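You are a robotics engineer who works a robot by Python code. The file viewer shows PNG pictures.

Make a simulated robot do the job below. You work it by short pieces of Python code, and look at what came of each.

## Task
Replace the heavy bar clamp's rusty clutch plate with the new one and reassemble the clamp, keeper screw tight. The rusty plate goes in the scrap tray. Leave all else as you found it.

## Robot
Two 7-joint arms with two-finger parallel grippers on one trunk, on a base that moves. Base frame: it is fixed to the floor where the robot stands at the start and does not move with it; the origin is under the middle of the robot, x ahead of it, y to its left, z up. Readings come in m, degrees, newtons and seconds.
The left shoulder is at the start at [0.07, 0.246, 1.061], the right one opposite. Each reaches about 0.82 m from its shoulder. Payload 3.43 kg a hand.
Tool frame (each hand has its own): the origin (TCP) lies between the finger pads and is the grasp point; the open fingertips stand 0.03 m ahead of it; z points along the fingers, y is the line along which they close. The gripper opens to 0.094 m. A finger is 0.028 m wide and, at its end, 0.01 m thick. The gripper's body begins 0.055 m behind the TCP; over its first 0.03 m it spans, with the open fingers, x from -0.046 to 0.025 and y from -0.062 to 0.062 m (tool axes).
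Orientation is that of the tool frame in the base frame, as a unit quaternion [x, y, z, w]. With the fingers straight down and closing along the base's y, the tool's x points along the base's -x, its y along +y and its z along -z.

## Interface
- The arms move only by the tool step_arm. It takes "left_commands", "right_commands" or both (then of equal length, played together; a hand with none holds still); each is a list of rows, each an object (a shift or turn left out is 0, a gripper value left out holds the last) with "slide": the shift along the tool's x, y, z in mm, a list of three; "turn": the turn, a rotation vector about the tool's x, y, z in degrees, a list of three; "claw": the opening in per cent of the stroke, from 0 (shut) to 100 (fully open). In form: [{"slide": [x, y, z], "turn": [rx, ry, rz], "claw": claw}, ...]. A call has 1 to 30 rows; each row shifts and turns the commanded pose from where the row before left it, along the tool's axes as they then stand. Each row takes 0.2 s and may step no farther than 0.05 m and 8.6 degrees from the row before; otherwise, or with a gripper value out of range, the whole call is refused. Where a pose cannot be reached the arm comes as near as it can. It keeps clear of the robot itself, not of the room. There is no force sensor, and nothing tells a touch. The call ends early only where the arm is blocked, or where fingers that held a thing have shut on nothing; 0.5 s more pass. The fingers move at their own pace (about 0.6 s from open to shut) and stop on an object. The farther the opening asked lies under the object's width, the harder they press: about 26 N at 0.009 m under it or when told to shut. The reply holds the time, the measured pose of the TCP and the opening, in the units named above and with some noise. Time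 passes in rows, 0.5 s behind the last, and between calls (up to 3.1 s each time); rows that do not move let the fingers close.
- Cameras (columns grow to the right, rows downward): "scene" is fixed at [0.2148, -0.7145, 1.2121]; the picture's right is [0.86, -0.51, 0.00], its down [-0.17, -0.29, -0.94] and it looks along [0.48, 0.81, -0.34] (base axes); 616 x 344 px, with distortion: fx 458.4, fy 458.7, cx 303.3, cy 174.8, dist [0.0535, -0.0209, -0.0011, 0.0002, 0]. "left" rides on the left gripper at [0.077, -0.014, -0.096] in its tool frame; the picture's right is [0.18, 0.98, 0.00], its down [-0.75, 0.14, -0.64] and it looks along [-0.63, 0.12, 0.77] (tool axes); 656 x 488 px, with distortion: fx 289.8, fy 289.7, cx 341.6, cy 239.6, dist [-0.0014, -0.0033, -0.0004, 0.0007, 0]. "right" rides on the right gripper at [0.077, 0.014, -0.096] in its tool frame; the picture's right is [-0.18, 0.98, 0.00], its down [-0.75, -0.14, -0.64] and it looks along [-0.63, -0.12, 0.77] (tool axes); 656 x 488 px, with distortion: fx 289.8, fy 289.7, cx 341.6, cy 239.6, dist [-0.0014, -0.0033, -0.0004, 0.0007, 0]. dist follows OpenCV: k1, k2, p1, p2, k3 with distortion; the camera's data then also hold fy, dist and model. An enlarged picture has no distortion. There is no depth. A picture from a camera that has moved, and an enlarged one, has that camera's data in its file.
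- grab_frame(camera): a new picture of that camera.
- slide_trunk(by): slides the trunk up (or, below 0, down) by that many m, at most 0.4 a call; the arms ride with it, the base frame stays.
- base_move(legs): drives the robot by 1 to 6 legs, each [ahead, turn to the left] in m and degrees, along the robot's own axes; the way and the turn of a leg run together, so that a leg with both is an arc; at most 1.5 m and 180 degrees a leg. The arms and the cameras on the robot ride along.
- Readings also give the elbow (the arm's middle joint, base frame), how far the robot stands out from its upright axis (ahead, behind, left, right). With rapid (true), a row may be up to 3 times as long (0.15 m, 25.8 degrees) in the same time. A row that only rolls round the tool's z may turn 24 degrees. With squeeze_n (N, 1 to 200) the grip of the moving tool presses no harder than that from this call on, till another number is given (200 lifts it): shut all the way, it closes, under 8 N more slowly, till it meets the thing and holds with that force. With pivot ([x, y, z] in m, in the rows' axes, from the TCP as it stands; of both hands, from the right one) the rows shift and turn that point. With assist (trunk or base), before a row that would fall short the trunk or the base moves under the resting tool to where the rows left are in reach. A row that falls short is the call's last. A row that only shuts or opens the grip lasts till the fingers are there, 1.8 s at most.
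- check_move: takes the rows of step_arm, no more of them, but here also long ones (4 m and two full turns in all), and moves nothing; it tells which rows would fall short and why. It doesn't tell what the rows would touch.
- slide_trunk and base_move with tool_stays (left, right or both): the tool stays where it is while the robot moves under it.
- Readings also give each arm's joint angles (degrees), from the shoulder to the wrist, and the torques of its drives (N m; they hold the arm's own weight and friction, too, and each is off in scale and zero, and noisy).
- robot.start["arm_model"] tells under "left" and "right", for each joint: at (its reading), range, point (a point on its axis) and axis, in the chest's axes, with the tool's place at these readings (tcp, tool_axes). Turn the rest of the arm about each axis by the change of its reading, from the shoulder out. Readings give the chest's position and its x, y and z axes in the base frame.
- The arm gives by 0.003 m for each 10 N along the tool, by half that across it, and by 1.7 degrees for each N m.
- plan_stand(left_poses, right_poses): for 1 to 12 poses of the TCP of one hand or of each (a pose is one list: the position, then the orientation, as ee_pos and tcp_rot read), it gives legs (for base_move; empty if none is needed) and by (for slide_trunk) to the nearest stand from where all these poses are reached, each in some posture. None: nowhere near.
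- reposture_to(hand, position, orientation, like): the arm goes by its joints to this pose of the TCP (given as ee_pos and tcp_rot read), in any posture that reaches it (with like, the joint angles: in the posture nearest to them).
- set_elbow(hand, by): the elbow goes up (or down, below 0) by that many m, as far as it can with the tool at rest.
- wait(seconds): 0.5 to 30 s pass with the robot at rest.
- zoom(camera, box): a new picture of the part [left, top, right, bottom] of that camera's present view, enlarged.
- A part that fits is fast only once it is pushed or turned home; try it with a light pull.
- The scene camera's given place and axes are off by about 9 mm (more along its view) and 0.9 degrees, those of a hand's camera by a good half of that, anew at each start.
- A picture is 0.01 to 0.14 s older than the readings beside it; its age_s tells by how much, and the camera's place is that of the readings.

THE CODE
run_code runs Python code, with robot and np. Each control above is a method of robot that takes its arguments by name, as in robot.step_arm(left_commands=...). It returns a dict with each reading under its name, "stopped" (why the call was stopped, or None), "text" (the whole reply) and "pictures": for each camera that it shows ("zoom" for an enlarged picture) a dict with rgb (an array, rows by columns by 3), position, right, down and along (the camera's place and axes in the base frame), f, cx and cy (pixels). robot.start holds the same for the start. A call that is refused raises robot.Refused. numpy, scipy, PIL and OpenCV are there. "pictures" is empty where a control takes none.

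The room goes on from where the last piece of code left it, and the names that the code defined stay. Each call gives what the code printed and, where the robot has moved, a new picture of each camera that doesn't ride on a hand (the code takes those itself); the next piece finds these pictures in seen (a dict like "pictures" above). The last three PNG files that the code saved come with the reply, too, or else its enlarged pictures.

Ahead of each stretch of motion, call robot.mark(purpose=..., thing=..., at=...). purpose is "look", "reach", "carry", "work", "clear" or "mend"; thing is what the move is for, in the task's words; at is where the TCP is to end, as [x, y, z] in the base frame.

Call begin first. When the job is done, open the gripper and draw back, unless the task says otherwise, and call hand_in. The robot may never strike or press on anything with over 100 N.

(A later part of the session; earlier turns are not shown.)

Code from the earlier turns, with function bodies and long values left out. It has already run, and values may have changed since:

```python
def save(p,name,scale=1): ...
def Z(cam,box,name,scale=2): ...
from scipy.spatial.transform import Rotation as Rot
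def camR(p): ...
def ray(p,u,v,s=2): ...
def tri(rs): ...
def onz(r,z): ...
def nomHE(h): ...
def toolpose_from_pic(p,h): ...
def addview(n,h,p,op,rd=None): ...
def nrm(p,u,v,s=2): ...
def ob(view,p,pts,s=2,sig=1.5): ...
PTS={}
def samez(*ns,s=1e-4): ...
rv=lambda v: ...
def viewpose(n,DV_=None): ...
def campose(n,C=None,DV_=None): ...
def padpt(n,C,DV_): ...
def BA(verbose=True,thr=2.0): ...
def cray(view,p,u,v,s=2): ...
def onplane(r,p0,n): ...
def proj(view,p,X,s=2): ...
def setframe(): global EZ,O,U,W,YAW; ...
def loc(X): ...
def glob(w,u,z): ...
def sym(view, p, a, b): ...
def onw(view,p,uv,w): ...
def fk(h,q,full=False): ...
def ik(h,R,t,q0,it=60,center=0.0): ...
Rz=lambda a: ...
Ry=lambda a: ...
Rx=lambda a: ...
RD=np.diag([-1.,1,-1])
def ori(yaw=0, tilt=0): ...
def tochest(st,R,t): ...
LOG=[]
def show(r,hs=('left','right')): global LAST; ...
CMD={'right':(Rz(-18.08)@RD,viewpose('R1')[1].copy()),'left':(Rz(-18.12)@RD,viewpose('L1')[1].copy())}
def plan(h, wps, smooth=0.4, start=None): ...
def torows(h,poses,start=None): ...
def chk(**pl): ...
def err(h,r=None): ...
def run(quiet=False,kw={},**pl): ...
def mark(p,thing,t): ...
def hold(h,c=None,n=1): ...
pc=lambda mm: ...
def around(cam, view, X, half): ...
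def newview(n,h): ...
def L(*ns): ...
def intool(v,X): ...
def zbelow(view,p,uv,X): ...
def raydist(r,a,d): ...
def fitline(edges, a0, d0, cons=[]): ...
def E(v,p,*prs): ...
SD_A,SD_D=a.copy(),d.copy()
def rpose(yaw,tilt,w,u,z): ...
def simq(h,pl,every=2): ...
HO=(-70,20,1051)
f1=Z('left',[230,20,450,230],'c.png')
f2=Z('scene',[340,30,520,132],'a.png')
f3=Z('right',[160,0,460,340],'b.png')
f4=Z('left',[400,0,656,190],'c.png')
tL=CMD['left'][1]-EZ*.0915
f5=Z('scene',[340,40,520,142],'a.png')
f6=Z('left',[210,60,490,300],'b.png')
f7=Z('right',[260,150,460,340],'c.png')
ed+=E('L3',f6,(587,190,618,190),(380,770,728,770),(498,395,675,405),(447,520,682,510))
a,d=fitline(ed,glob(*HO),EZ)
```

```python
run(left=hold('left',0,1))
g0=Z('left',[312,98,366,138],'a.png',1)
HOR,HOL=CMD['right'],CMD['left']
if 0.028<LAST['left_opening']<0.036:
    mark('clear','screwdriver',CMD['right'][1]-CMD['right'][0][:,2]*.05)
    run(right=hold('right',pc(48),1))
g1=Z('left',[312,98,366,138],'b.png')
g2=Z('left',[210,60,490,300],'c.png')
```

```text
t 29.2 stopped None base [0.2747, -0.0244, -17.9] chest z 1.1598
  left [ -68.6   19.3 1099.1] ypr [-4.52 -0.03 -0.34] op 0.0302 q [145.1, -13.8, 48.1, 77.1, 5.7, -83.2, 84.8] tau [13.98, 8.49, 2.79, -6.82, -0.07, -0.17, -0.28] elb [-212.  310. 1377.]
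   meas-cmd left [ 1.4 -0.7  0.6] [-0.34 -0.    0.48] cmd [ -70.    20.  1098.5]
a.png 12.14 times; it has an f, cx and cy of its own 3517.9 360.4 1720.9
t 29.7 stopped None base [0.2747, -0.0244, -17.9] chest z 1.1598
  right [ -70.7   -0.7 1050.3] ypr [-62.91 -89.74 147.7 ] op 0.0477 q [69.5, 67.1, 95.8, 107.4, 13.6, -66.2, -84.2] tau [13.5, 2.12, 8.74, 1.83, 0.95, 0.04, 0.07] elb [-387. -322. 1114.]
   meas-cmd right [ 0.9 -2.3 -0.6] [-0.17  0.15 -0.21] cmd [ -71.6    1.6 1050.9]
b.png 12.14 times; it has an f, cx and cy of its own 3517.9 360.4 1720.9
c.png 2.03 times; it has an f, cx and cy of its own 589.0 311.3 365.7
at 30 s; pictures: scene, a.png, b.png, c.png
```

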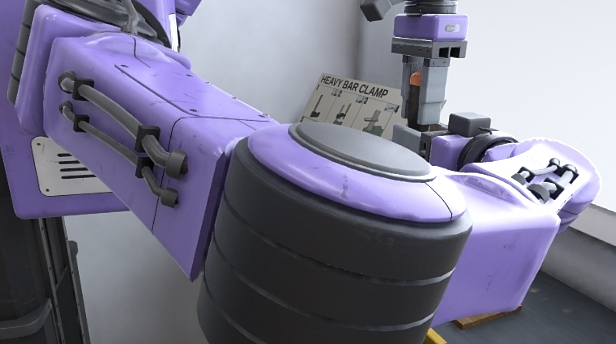

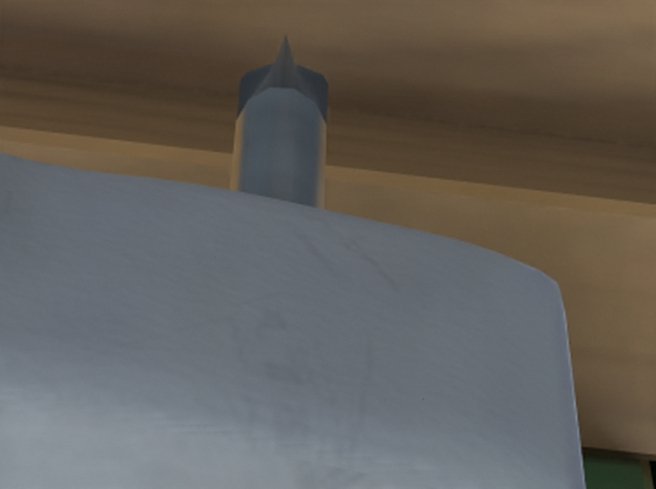

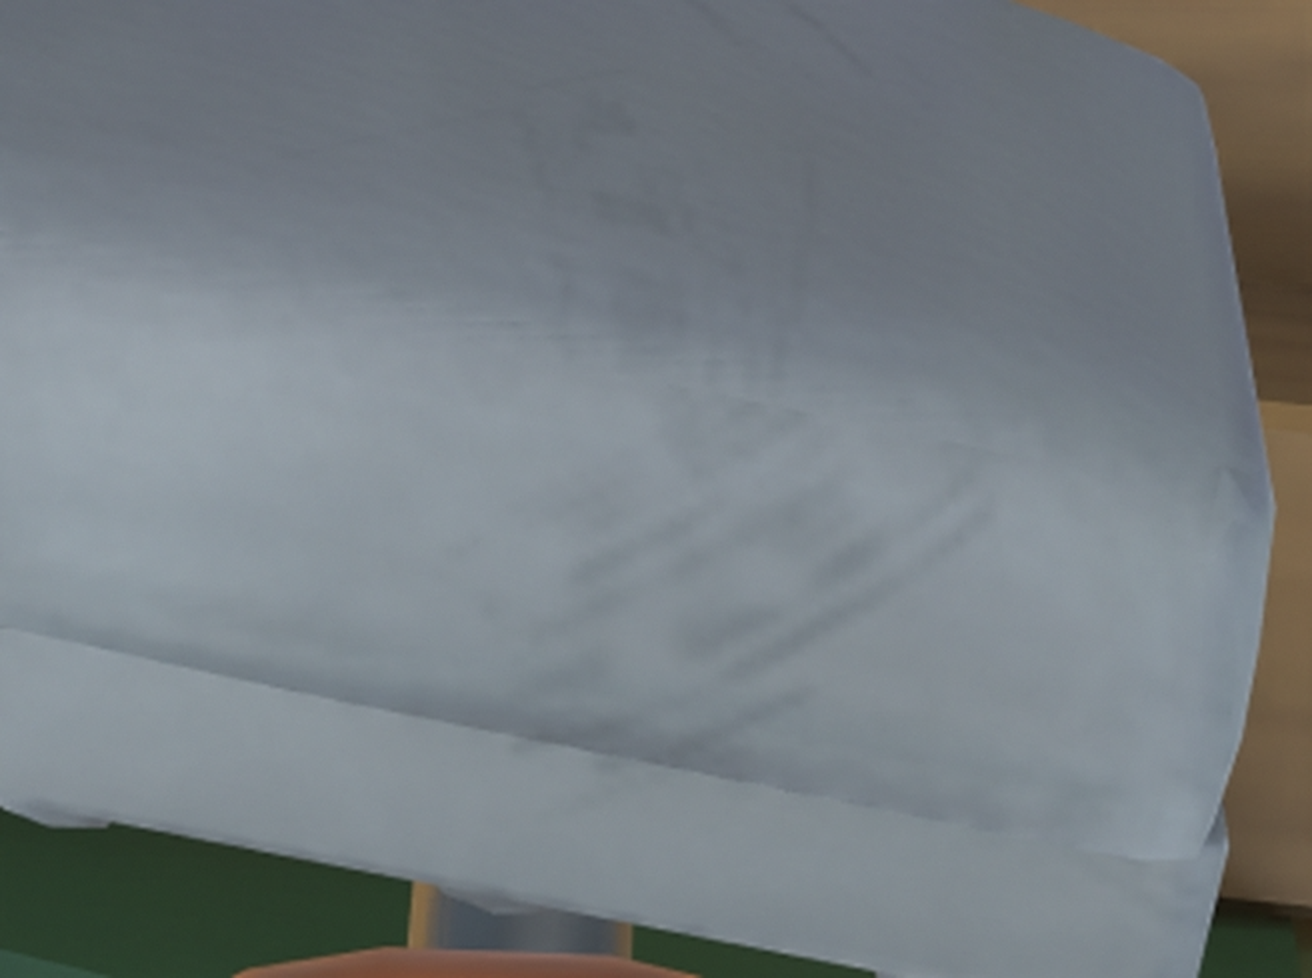

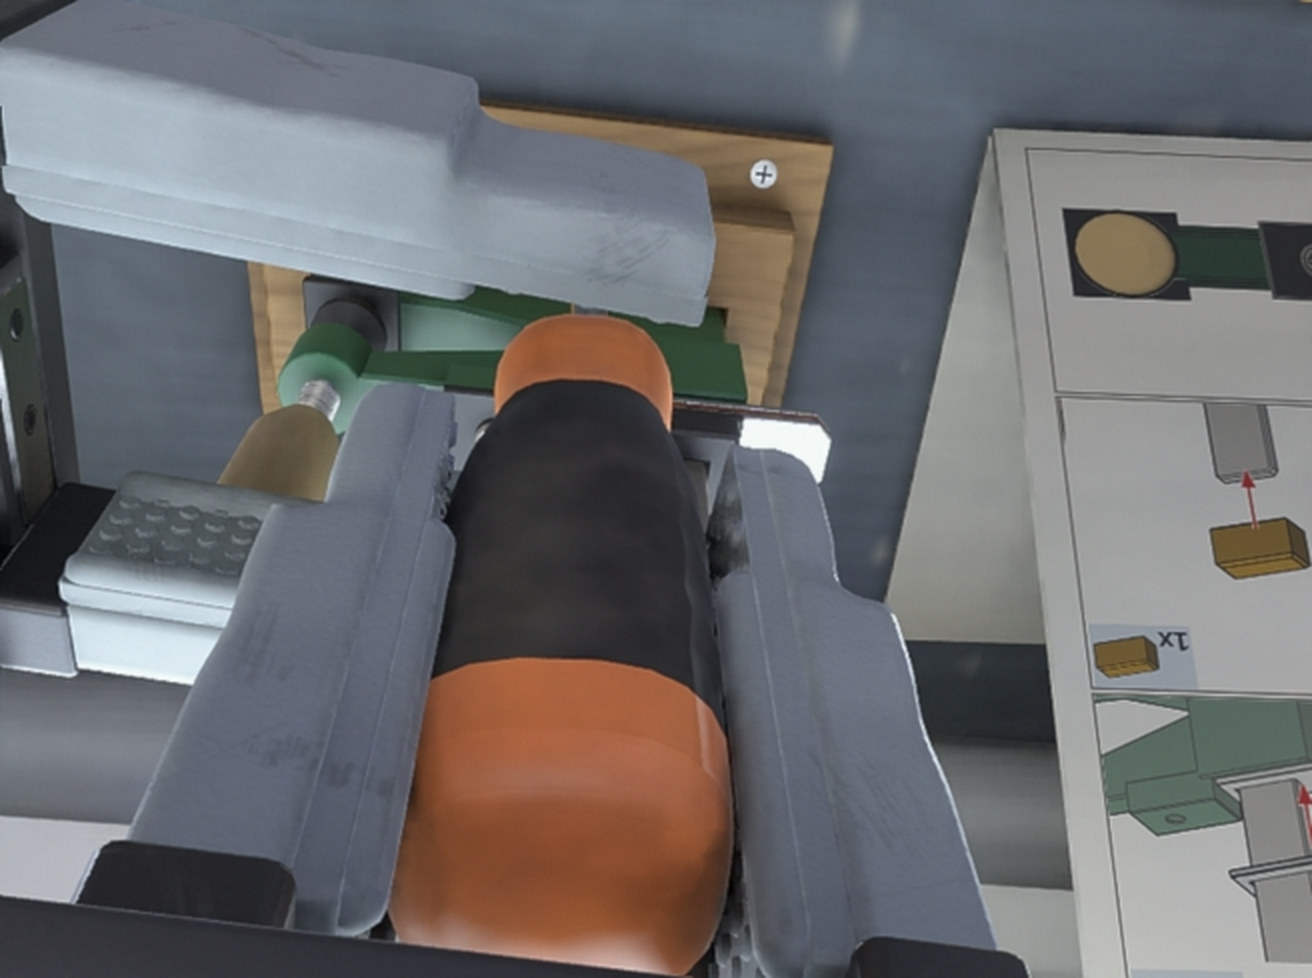

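```python
def tippose(R,w,u,z,off=(0,0,30)): return R,glob(w,u,z)-R@np.array(off)/1e3
R,t=CMD['right']
plR=plan('right',[(None,t-R[:,2]*.045,110),(*tippose(ori(52,68),-105,-35,1010),200),(*tippose(ori(20,45),-66,-24,940),200)])
plL=hold('left',n=3)+plan('left',[(ori(-60),glob(-15,3,1096),110,None,110),(ori(-180),glob(0.6,0,1091),110,None,110)])
chk(right=plR,left=plL); print(len(plR),len(plL))
simq('right',plR); simq('left',plL,3)
```

```text
14 rows: every row is in reach
14 14
0 [ 69.  68.  96. 107.  14. -68. -84.] 0.0 elb [-392. -322. 1115.] tcp [ -72.   -4. 1051.]
2 [ 69.  72.  96. 106.  16. -72. -82.] 0.0 elb [-410. -327. 1122.] tcp [ -77.  -37. 1049.]
4 [ 70.  82.  95. 117.   5. -56. -82.] 0.0 elb [-459. -334. 1140.] tcp [ -93.  -48. 1039.]
6 [ 71.  93.  94. 130. -13. -37. -74.] 0.0 elb [-509. -332. 1157.] tcp [-112.  -54. 1028.]
8 [ 65.  96. 100. 139. -55. -23. -37.] 0.0 elb [-523. -329. 1165.] tcp [-115.  -52. 1010.]
10 [  61.   88.  104.  143. -109.  -33.   30.] 0.0 elb [-489. -334. 1149.] tcp [-101.  -42.  986.]
12 [  62.   77.  104.  142. -119.  -57.   58.] 0.0 elb [-440. -332. 1124.] tcp [-88. -33. 964.]
13 [  62.   76.  104.  142. -119.  -60.   62.] 0.0 elb [-432. -330. 1120.] tcp [-86. -31. 961.]
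0 [145. -14.  48.  77.   6. -84.  85.] 0.0 elb [-212.  312. 1374.] tcp [ -70.   20. 1098.]
3 [143. -14.  49.  75.   5. -84.  81.] 0.0 elb [-206.  312. 1370.] tcp [ -65.   18. 1098.]
6 [128. -12.  57.  61.  -8. -96.  36.] 0.0 elb [-159.  307. 1320.] tcp [ -18.    4. 1096.]
9 [ 119.  -10.   69.   57.  -20. -105.  -16.] 0.0 elb [-134.  312. 1286.] tcp [  -7.    2. 1094.]
12 [ 111.   -9.   81.   55.  -29. -113.  -64.] 0.0 elb [-119.  313. 1256.] tcp [  -0.    0. 1091.]
13 [ 110.   -9.   82.   54.  -30. -113.  -69.] 0.0 elb [-118.  313. 1253.] tcp [   1.    0. 1091.]
at 30 s; pictures: scene
```

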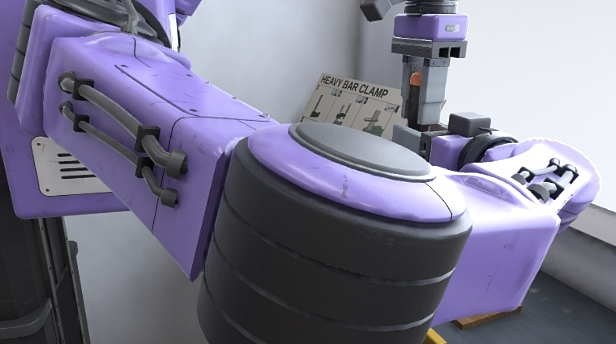

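```python
plR=plan('right',[(None,t-R[:,2]*.045,110),(ori(72,62),glob(-100,-30,990),200),(ori(58,30),glob(-90,-3,905),200)])
simq('right',plR,3)
pa=plan('left',[(ori(-39),glob(0.6,0,1091),110)],smooth=0.2)
plL=hold('left',n=3)+pa+[(ori(-39-23.5*k),pa[-1][1],0) for k in range(1,7)]
chk(right=plR,left=plL); print(len(plR),len(plL))
mark('reach','keeper screw',plL[-1][1])
run(right=plR,left=plL)
p=newview('R9','right'); save(p,'a.png',2)
p=newview('L4','left')
h1=Z('right',around('right','R9',PTS['ks']+EZ*.005,54),'b.png')
h2=Z('left',around('left','L4',PTS['ks'],54),'c.png')
```

```text
0 [ 69.  68.  96. 107.  14. -68. -84.] 0.0 elb [-392. -322. 1115.] tcp [ -72.   -4. 1051.]
3 [ 71.  73.  95. 108.  11. -70. -81.] 0.0 elb [-417. -329. 1126.] tcp [ -80.  -40. 1039.]
6 [ 77.  80.  89. 121. -22. -51. -64.] 0.0 elb [-445. -334. 1142.] tcp [-97. -31. 995.]
9 [ 85.  74.  81. 126. -62. -47. -23.] 0.0 elb [-414. -330. 1145.] tcp [-94. -15. 942.]
12 [ 88.  64.  75. 126. -81. -56.   5.] 0.0 elb [-368. -318. 1148.] tcp [-90.  -3. 905.]
15 rows: every row is in reach
13 15
t 33.3 stopped None base [0.2747, -0.0244, -17.9] chest z 1.1601
  right [-88.3  -3.4 904.6] ypr [ 58.01 -30.08  -0.16] op 0.0477 q [88.1, 63.7, 75.4, 125.5, -81.4, -55.3, 5.8] tau [12.32, 0.23, 8.24, 1.52, 0.17, 0.45, -0.01] elb [-366. -319. 1151.]
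  left [   3.5    1.7 1091. ] ypr [-179.92    0.01    0.11] op 0.0304 q [111.1, -8.2, 80.2, 54.8, -29.0, -112.1, -69.8] tau [17.98, 4.32, 6.91, -2.86, -0.09, -0.09, -0.01] elb [-115.  317. 1256.]
   meas-cmd right [ 1.7 -0.4 -0.4] [-0.01 -0.16 -0.07] cmd [-90.  -3. 905.]
   meas-cmd left [ 2.9  1.7 -0. ] [-0.11 -0.01  0.08] cmd [   0.6   -0.  1091. ]
   pic-cmd R9 [ 1.7 -0.9  1.5] [-0.02 -0.22 -0.07]
   pic-cmd L4 [1.7 0.6 0.4] [-0.06 -0.04  0.12]
b.png 6.05 times; it has an f, cx and cy of its own 1751.9 1022.2 -182.6
c.png 6.02 times; it has an f, cx and cy of its own 1745.6 368.2 1070.6
at 33 s; pictures: scene, a.png, b.png, c.png
```

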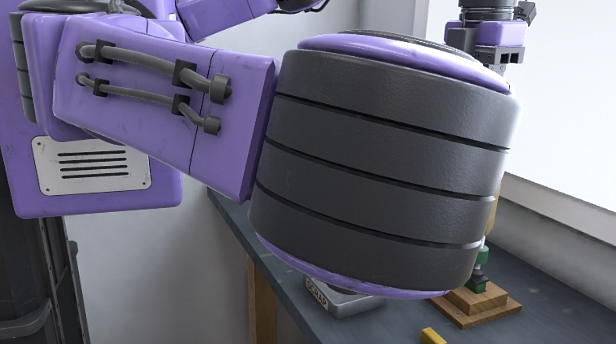

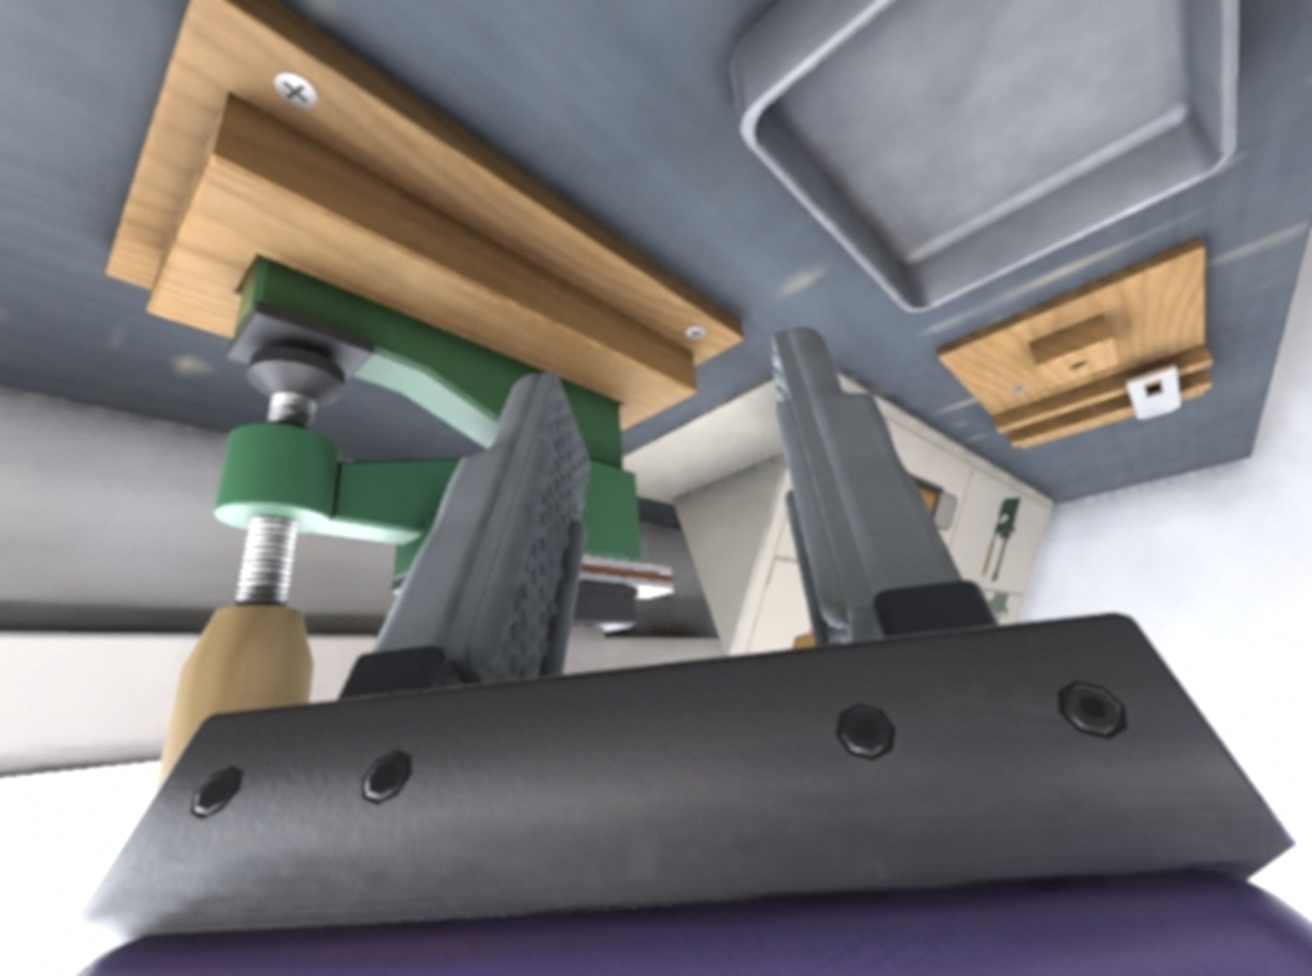

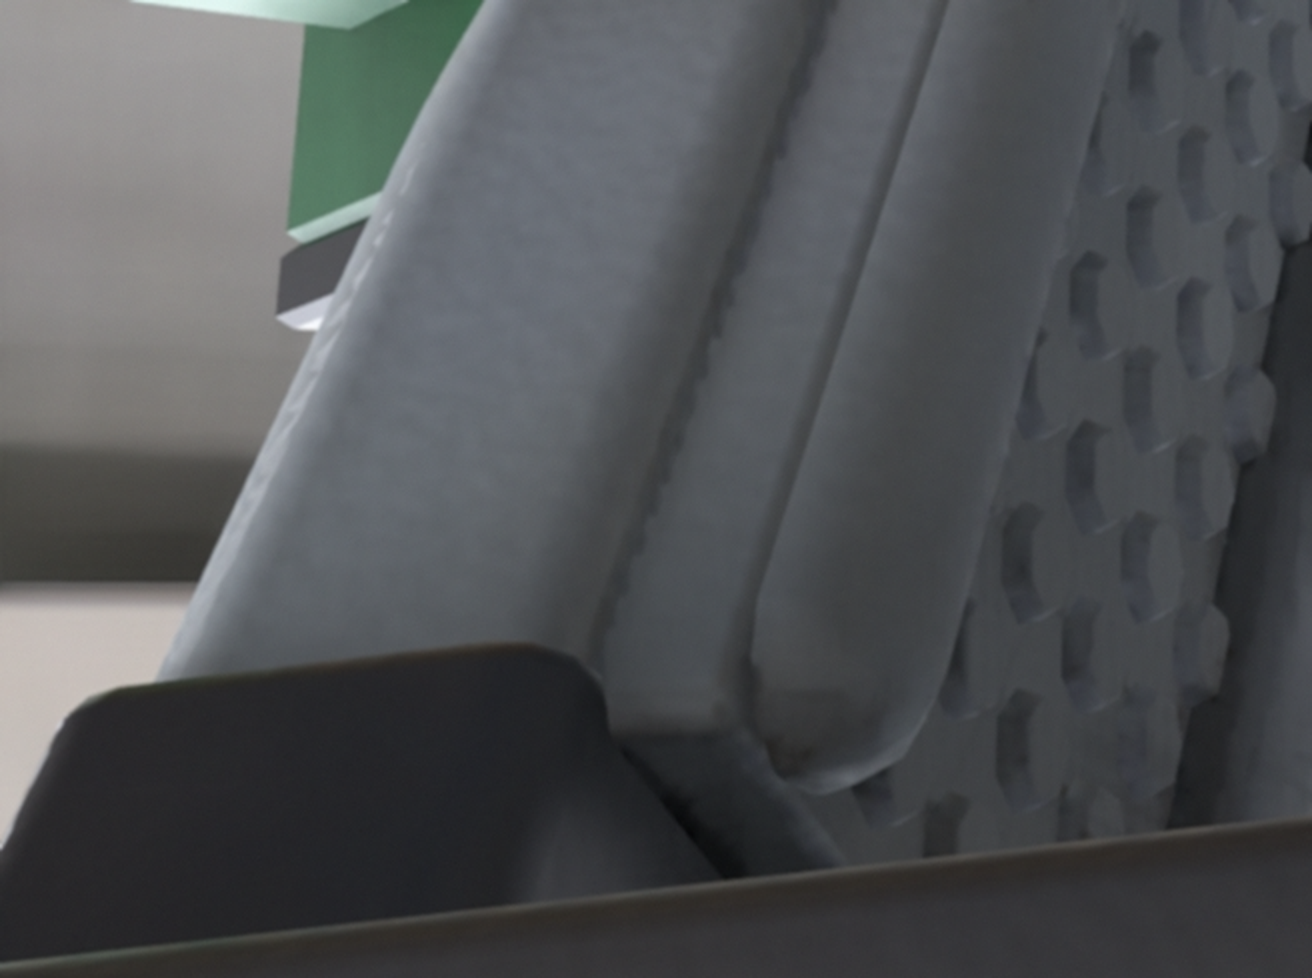

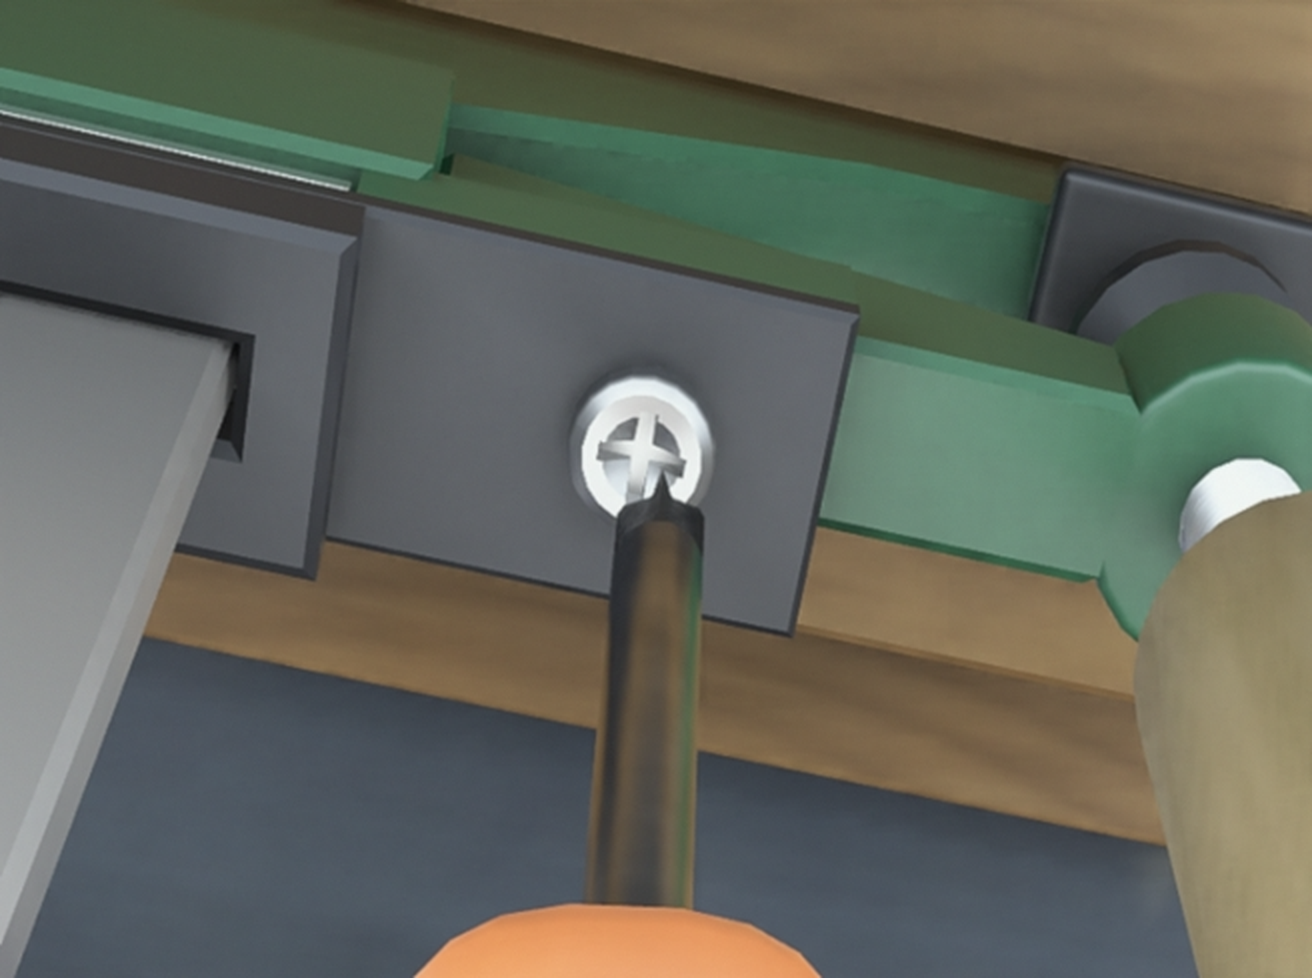

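```python
mark('look','keeper screw',CMD['right'][1])
run(right=hold('right',pc(17),1))
BOXR=around('right','R9',PTS['ks']+EZ*.005,40)
h1=Z('right',BOXR,'a.png')
h3=Z('right',[40,20,380,330],'b.png')
h4=Z('left',around('left','L4',PTS['ks'],27),'c.png')
```

```text
t 33.9 stopped None base [0.2747, -0.0244, -17.9] chest z 1.1601
  right [-88.3  -3.6 904.4] ypr [ 58.01 -30.08  -0.16] op 0.0168 q [88.1, 63.7, 75.4, 125.4, -81.3, -55.3, 5.7] tau [12.5, 0.39, 8.1, 1.48, 0.13, 0.47, 0.01] elb [-366. -319. 1151.]
   meas-cmd right [ 1.7 -0.6 -0.6] [-0.01 -0.16 -0.07] cmd [-90.  -3. 905.]
a.png 8.16 times; it has an f, cx and cy of its own 2365.4 1265.4 -335.6
b.png 1.56 times; it has an f, cx and cy of its own 451.6 536.3 346.3
c.png 12.14 times; it has an f, cx and cy of its own 3517.9 408.6 1903.2
at 34 s; pictures: scene, a.png, b.png, c.png
```

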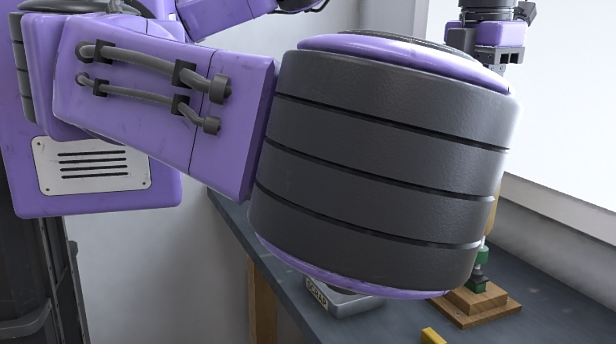

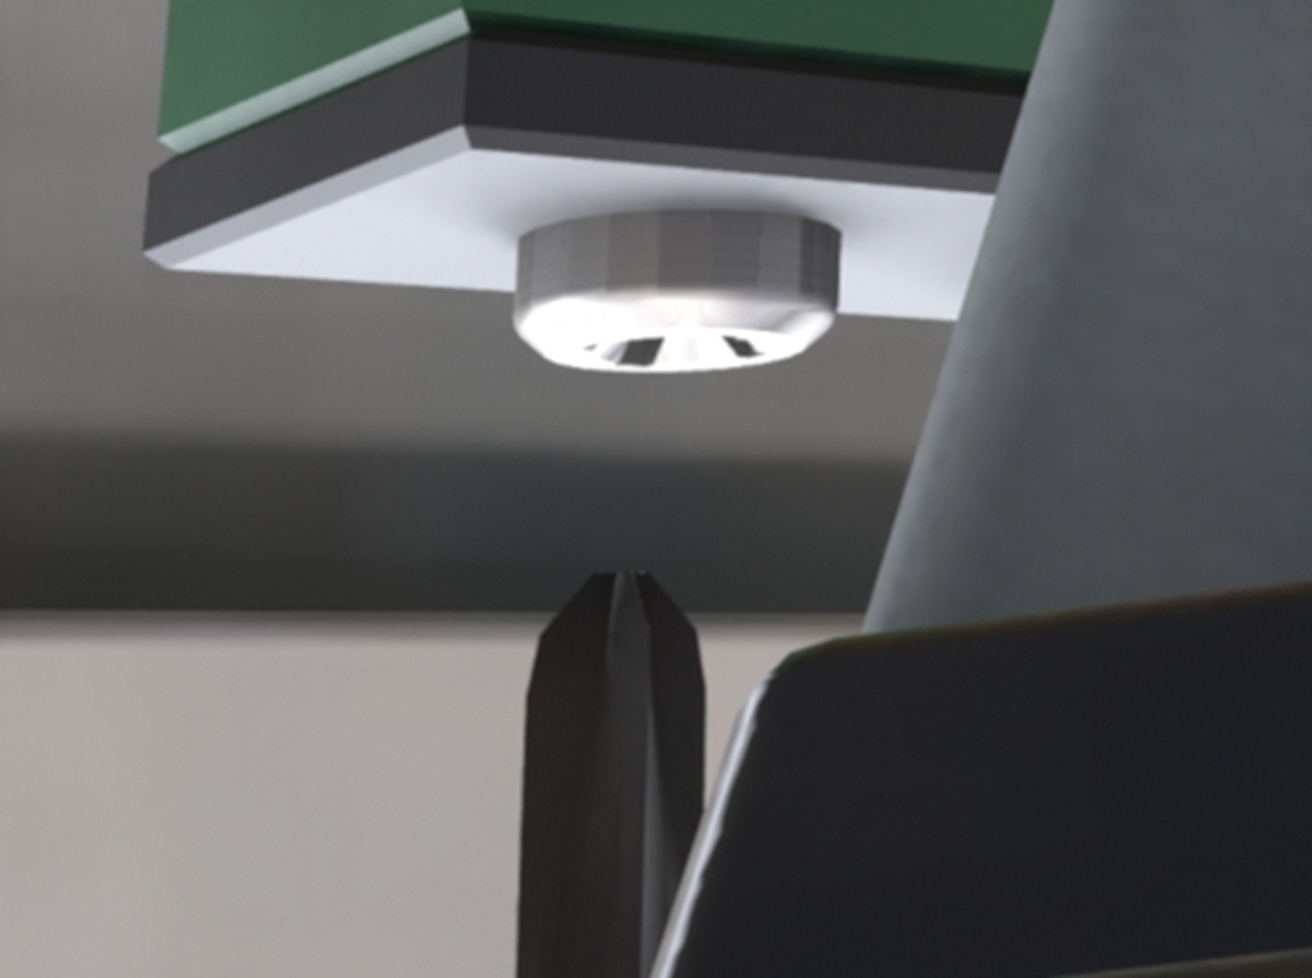

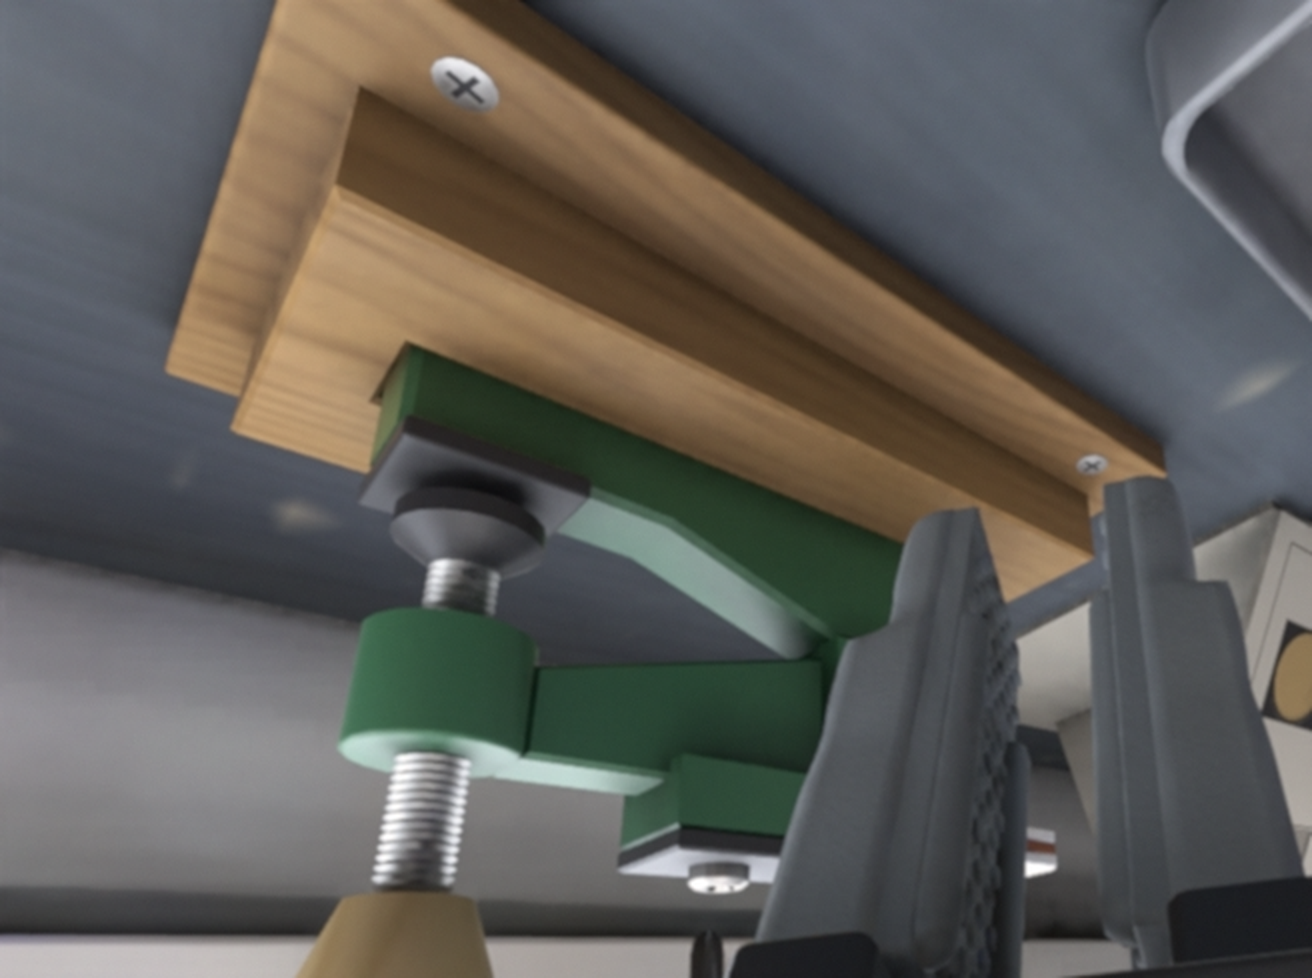

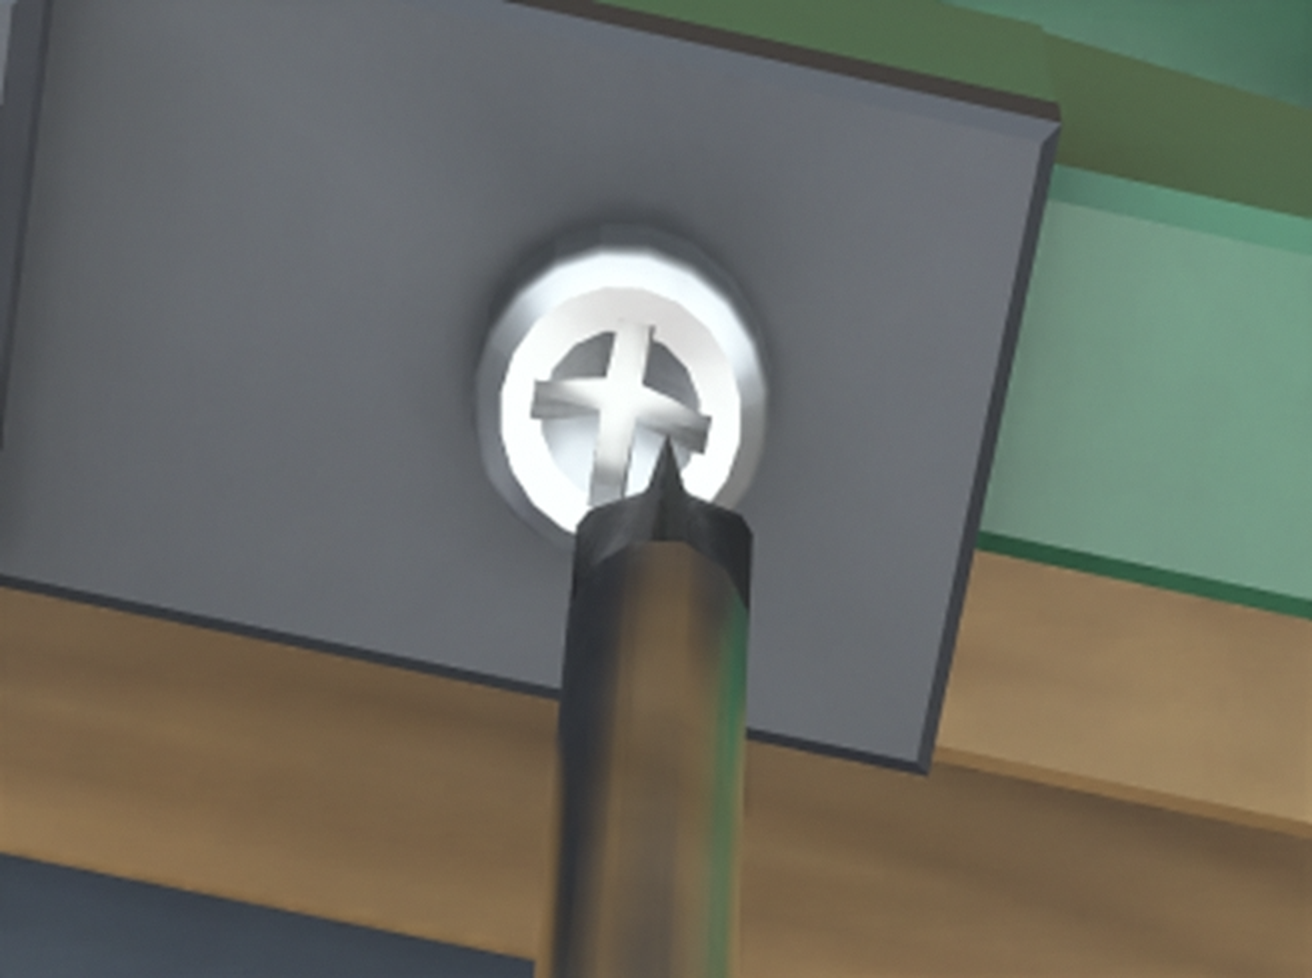

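```python
ob('R9',h3,dict(ssR=(465,87,2),ssL=(1092,466),sbFR=(358,86,2),stFR=(336,182,2),stBR=(231,429,2)))
ob('R9',h1,dict(ks=(672,351,4),kfFR=(463,125,4),kfBR=(143,252,4)))
ob('L4',h4,dict(ks=(620,417,3)))
ob('L4',h2,dict(kfBR=(860,315,2),kfFR=(794,638,2),kbBR=(358,237,2),kbFR=(315,580,2)))
BA(False); L('ks')
def tipfix(vR,pR,tipuv,vL,pL,l,r):
    # tip = right ray cut with the shaft's mid plane in the left camera
    o,d1=cray(vL,pL,*l); _,d2=cray(vL,pL,*r); n=d1-d2
    return onplane(cray(vR,pR,*tipuv),o,n)
tip=tipfix('R9',h1,(622,573),'L4',h4,(577,530),(752,540))
print('tip',loc(tip),'in tool',intool('L4',tip),'tool',loc(viewpose('L4')[1]))
ed2=E('R9',h1,(527,705,705,708),(525,800,703,803))+E('L4',h4,(577,530,752,540))+E('L4',h2,(587,895,695,902))
a2_,d2_=fitline(ed2,tip,EZ); print(np.degrees([d2_@W,d2_@U]),intool('L4',a2_),intool('L4',a2_+d2_*.17))
print('blade',loc(onz(cray('L4',h4,668,436),tip[2]+.003)),loc(onz(cray('L4',h4,577,527),tip[2]+.004)),loc(onz(cray('L4',h4,752,535),tip[2]+.004)))
```

```text
rms 0.4739345825508238 cost 67.36187546121624
  big R1 bd4R [-2.2 -1.6]
S [-2.3  1.2 14.6] [ 0.33  0.33 -0.45] +- [0.77 0.78 0.76] [0.05 0.06 0.05]
left [-3.28  4.77  1.54] [-0.78  0.56 -0.21] +- [0.29 0.24 0.48] [0.09 0.08 0.07]
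right [-3.4   1.42  8.56] [-0.    0.23  0.39] +- [0.24 0.2  0.44] [0.07 0.07 0.06]
pad [-0.25  0.83  0.05] [] +- [0.07 0.08 0.38] []
L0 [-0.36 -0.03  0.26] [-0.05  0.03 -0.02]
R0 [-0.14 -0.19 -0.3 ] [ 0.01 -0.   -0.  ]
R1 [ 0.35 -0.16 -0.45] [-0.12  0.1  -0.06]
L1 [0.54 0.21 0.27] [ 0.08 -0.04 -0.02]
R2 [ 0.02  0.1  -0.45] [ 0.07  0.17 -0.01]
R3 [ 0.5 -0.2  0.4] [-0.   -0.05 -0.02]
R4 [ 0.21 -0.33 -0.01] [-0.02  0.01 -0.02]
R7 [ 0.28  0.43 -0.01] [ 0.05 -0.05  0.01]
L2 [-0.44  0.14  0.27] [-0.02 -0.02 -0.09]
L3 [-0.09  0.91  0.48] [ 0.06 -0.01  0.08]
R9 [ 0.17 -0.08 -0.34] [-0.04  0.03  0.03]
L4 [-1.2  -0.85 -0.09] [-0.05  0.07  0.03]
ks [  2.3   0.4 913.3]
tip [  2.2  -1.3 921.1] in tool [  0.43   1.07 169.96] tool [   1.8    0.1 1091.1]
line res [-0. -0.  0.  0.] radii [np.float64(2.9), np.float64(2.8), np.float64(3.0), np.float64(3.1)]
[-2.2877  0.0697] [  0.62   1.07 169.96] [-6.24  1.19  0.1 ]
blade [  4.9  -0.9 924.1] [  1.6   1.8 925.1] [  2.6  -4.3 925.1]
at 34 s; pictures: none, as the robot has not moved
```

```python
tS=CMD['left'][1]+U*.0016+W*.0000
run(left=plan('left',[(ori(-189),tS-EZ*.004,20),(None,tS-EZ*.0108,15)]))
def montage(ps,name,cols=2,crop=None,scale=1):
    ims=[p['rgb'] if isinstance(p,dict) else p for p in ps]
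    h=max(i.shape[0] for i in ims); w=max(i.shape[1] for i in ims); rows=(len(ims)+cols-1)//cols
    M=np.zeros((h*rows,w*cols,3),np.uint8)
    for k,i in enumerate(ims): M[k//cols*h:k//cols*h+i.shape[0],k%cols*w:k%cols*w+i.shape[1]]=i
    save({'rgb':M},name,scale)
def zz(cam,box): return robot.zoom(camera=cam,box=box)['pictures']['zoom']
BOXL=around('left','L4',PTS['ks'],27)
i1,i2=zz('right',BOXR),zz('left',BOXL); save(i1,'a.png',2); save(i2,'b.png',1)
```

```text
t 35.3 stopped None base [0.2747, -0.0244, -17.9] chest z 1.1618
  left [   0.8    2.1 1081. ] ypr [171.21   0.     0.  ] op 0.0304 q [109.5, -7.7, 81.1, 56.0, -31.2, -111.8, -78.0] tau [18.11, 2.75, 6.51, -2.29, 0.17, 0.26, 0.05] elb [-114.  318. 1252.]
   meas-cmd left [0.2 0.5 0.8] [0.   0.   0.21] cmd [   0.6    1.6 1080.2]
at 35 s; pictures: scene, a.png, b.png
```

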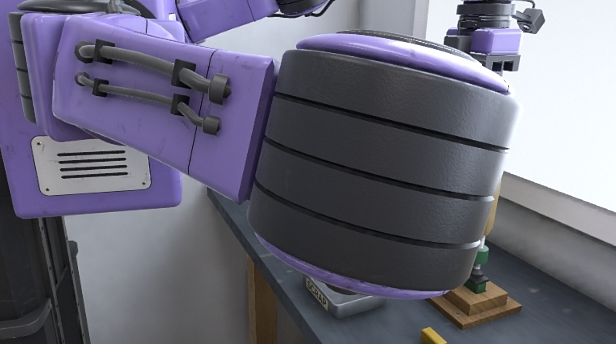

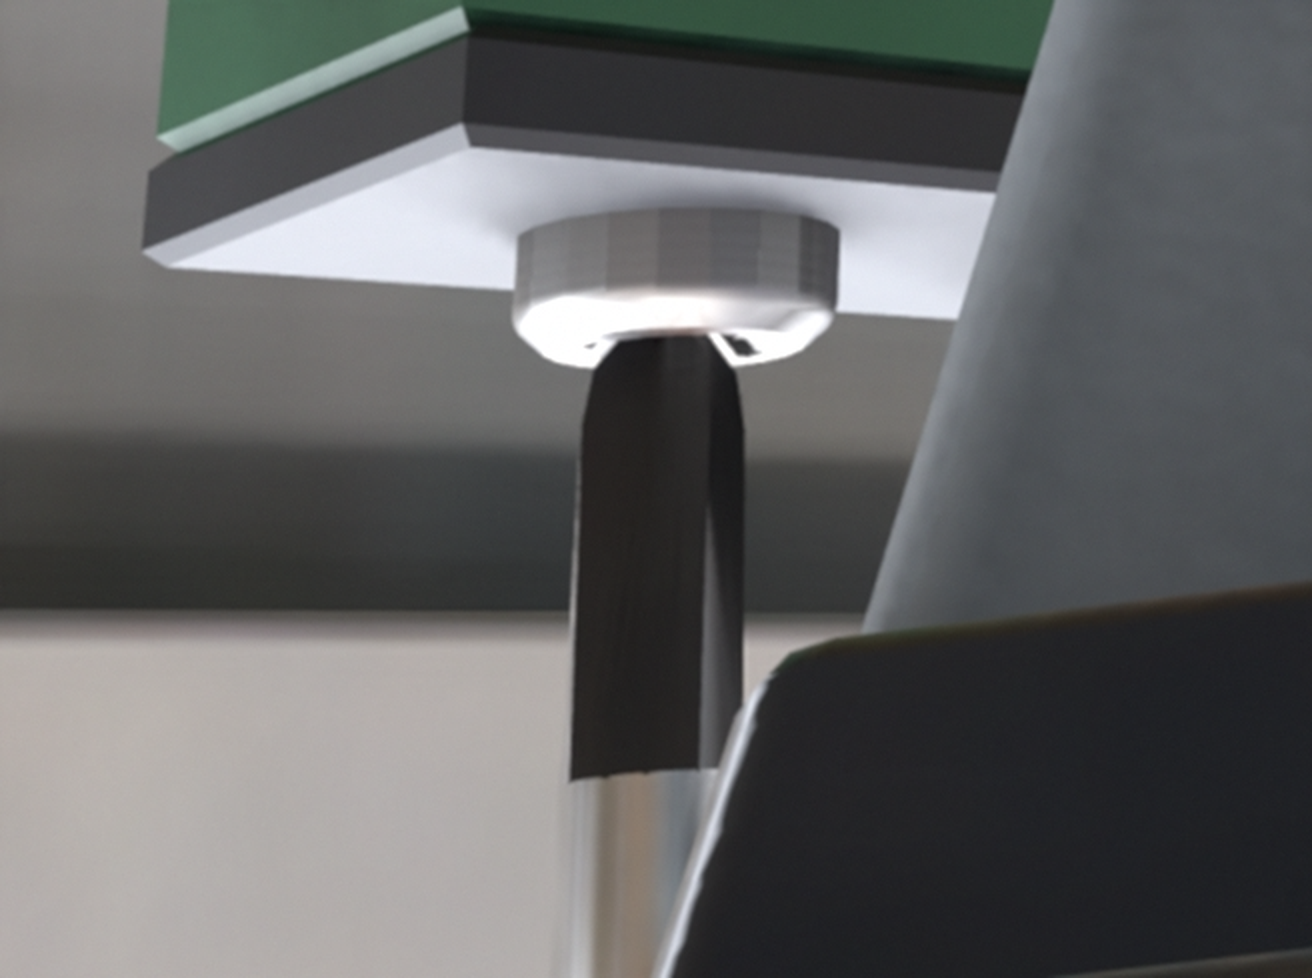

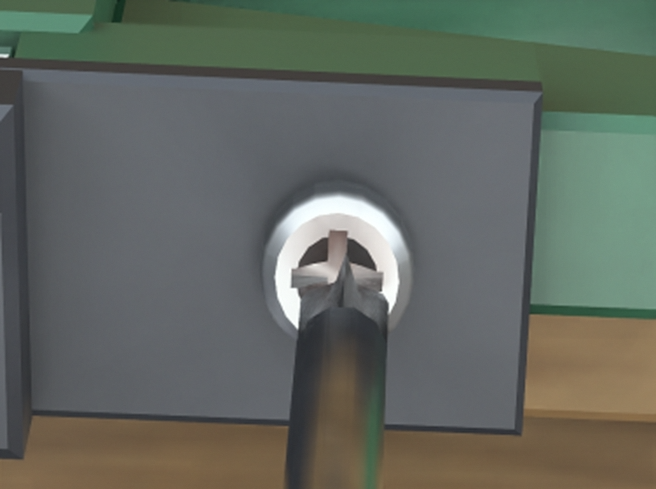

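```python
tD=tS-EZ*.0123
mark('work','keeper screw',tD)
run(left=plan('left',[(None,tD,8),(ori(-159),None,10,None,30)],smooth=0.2))
i1,i2=zz('right',BOXR),zz('left',BOXL); save(i1,'a.png',2); save(i2,'b.png',1)
```

```text
t 37.1 stopped None base [0.2747, -0.0244, -17.9] chest z 1.16
  left [   0.7    2.1 1080.2] ypr [-159.26    0.18    0.37] op 0.0303 q [113.3, -8.1, 75.1, 56.7, -27.1, -106.9, -52.0] tau [16.8, 3.2, 5.39, -2.94, 0.2, 0.08, 0.05] elb [-121.  312. 1268.]
   meas-cmd left [0.1 0.5 1.5] [-0.28 -0.3  -0.26] cmd [   0.6    1.6 1078.7]
at 37 s; pictures: scene, a.png, b.png
```

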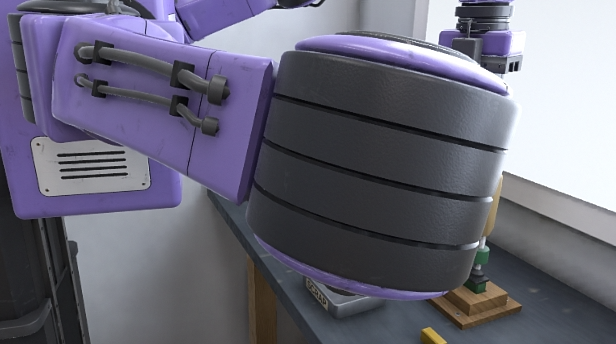

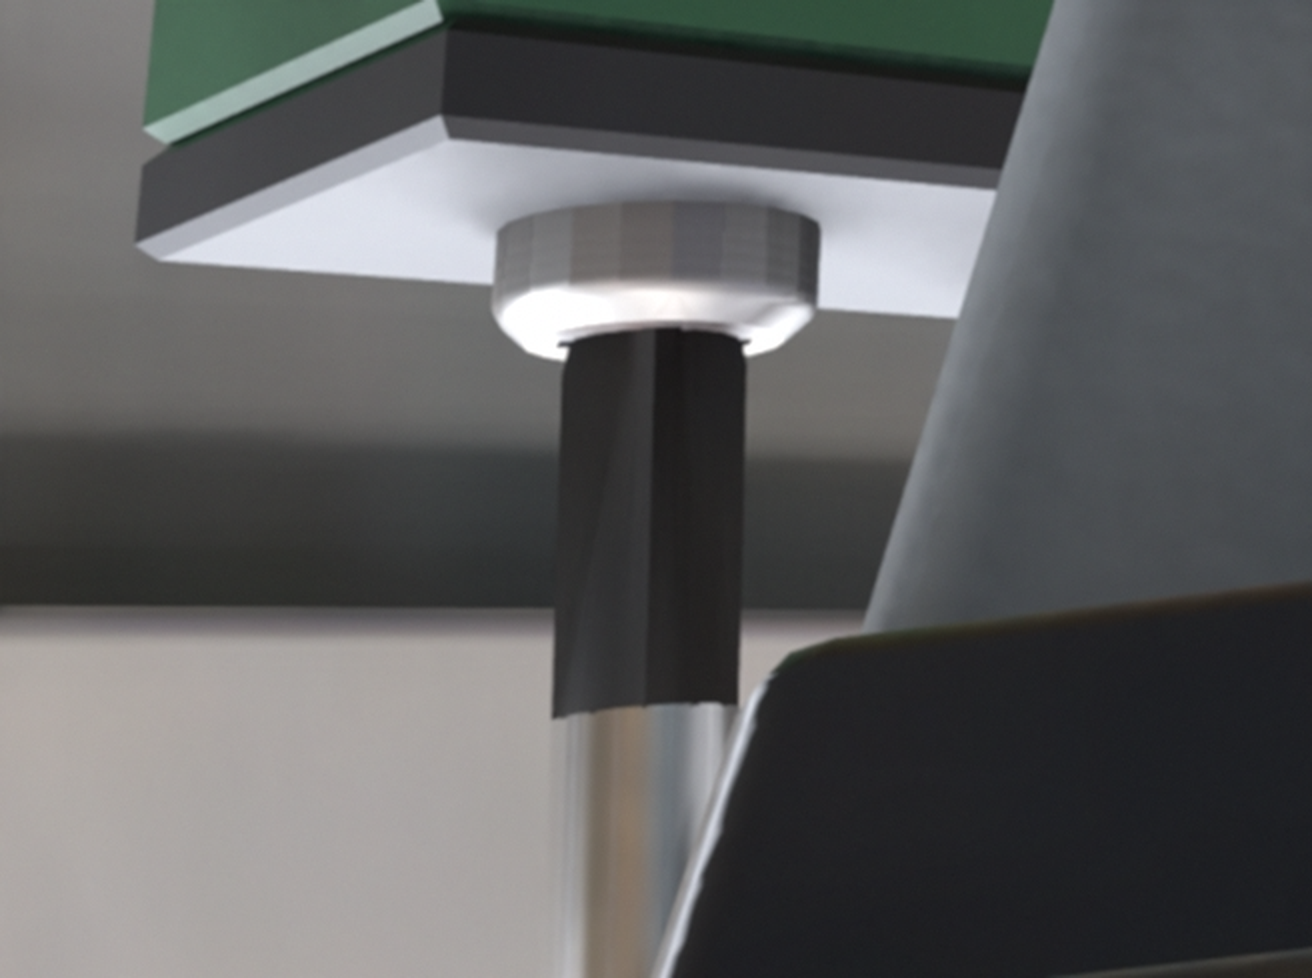

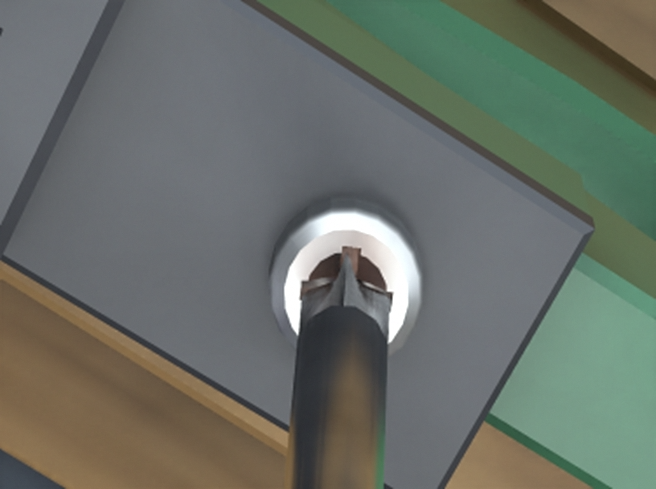

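```python
TIP=np.array([0.4,1.0,170.0])/1e3
def tipcmd(): R,t=CMD['left']; return t+R@TIP
def yawcmd(h='left'): return Rot.from_matrix(Rz(-YAW)@CMD[h][0]@RD).as_euler('ZYX',degrees=True)[0]
def pivrows(steps):
    # steps: (dyaw ccw deg, world shift m)
    R,t=CMD['left']; p=t+R@TIP; rows=[]
    for dy,sh in steps:
        row={}
        if sh is not None: row['slide']=[round(float(x),4) for x in R.T@np.array(sh)*1e3]; p=p+sh
        if dy: row['turn']=[0,0,-float(dy)]; R=R@Rz(-dy)
        rows.append(row or {'slide':[0,0,0]})
    return rows,(R,p-R@TIP)
def piv(steps):
    rows,new=pivrows(steps)
    r=robot.step_arm(left_commands=rows,pivot=[float(x) for x in TIP]); CMD['left']=new
    show(r,('left',)); print('   meas-cmd',*err('left'),'tipcmd',loc(tipcmd()),'yaw',round(yawcmd(),1)); LOG[-1]['cmd']=dict(CMD)
    extra=[l for l in r['text'].split('\n') if l.split(':')[0] not in r]
    if extra: print('   TEXT',extra)
    if r['stopped']: raise RuntimeError(r['stopped'])
def roll(a,per=23.9):
    n=int(np.ceil(abs(a)/per)); return [(a/n,None)]*n
piv(roll(195))
i1,i2=zz('right',BOXR),zz('left',BOXL); save(i1,'a.png',2); save(i2,'b.png',1)
```

```text
t 39.4 stopped None base [0.2747, -0.0244, -17.9] chest z 1.1604
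  left [   3.8   -0.1 1079.5] ypr [36.39 -0.02 -0.36] op 0.0303 q [128.7, -17.1, 47.5, 55.6, 0.1, -92.8, 125.8] tau [14.72, 6.0, 2.74, -5.72, 0.07, -0.22, 0.03] elb [-168.  287. 1318.]
   meas-cmd [ 1.6 -0.3  0.8] [-0.28 -0.23  0.39] tipcmd [  1.3   0.8 908.7] yaw 36.0
at 39 s; pictures: scene, a.png, b.png
```

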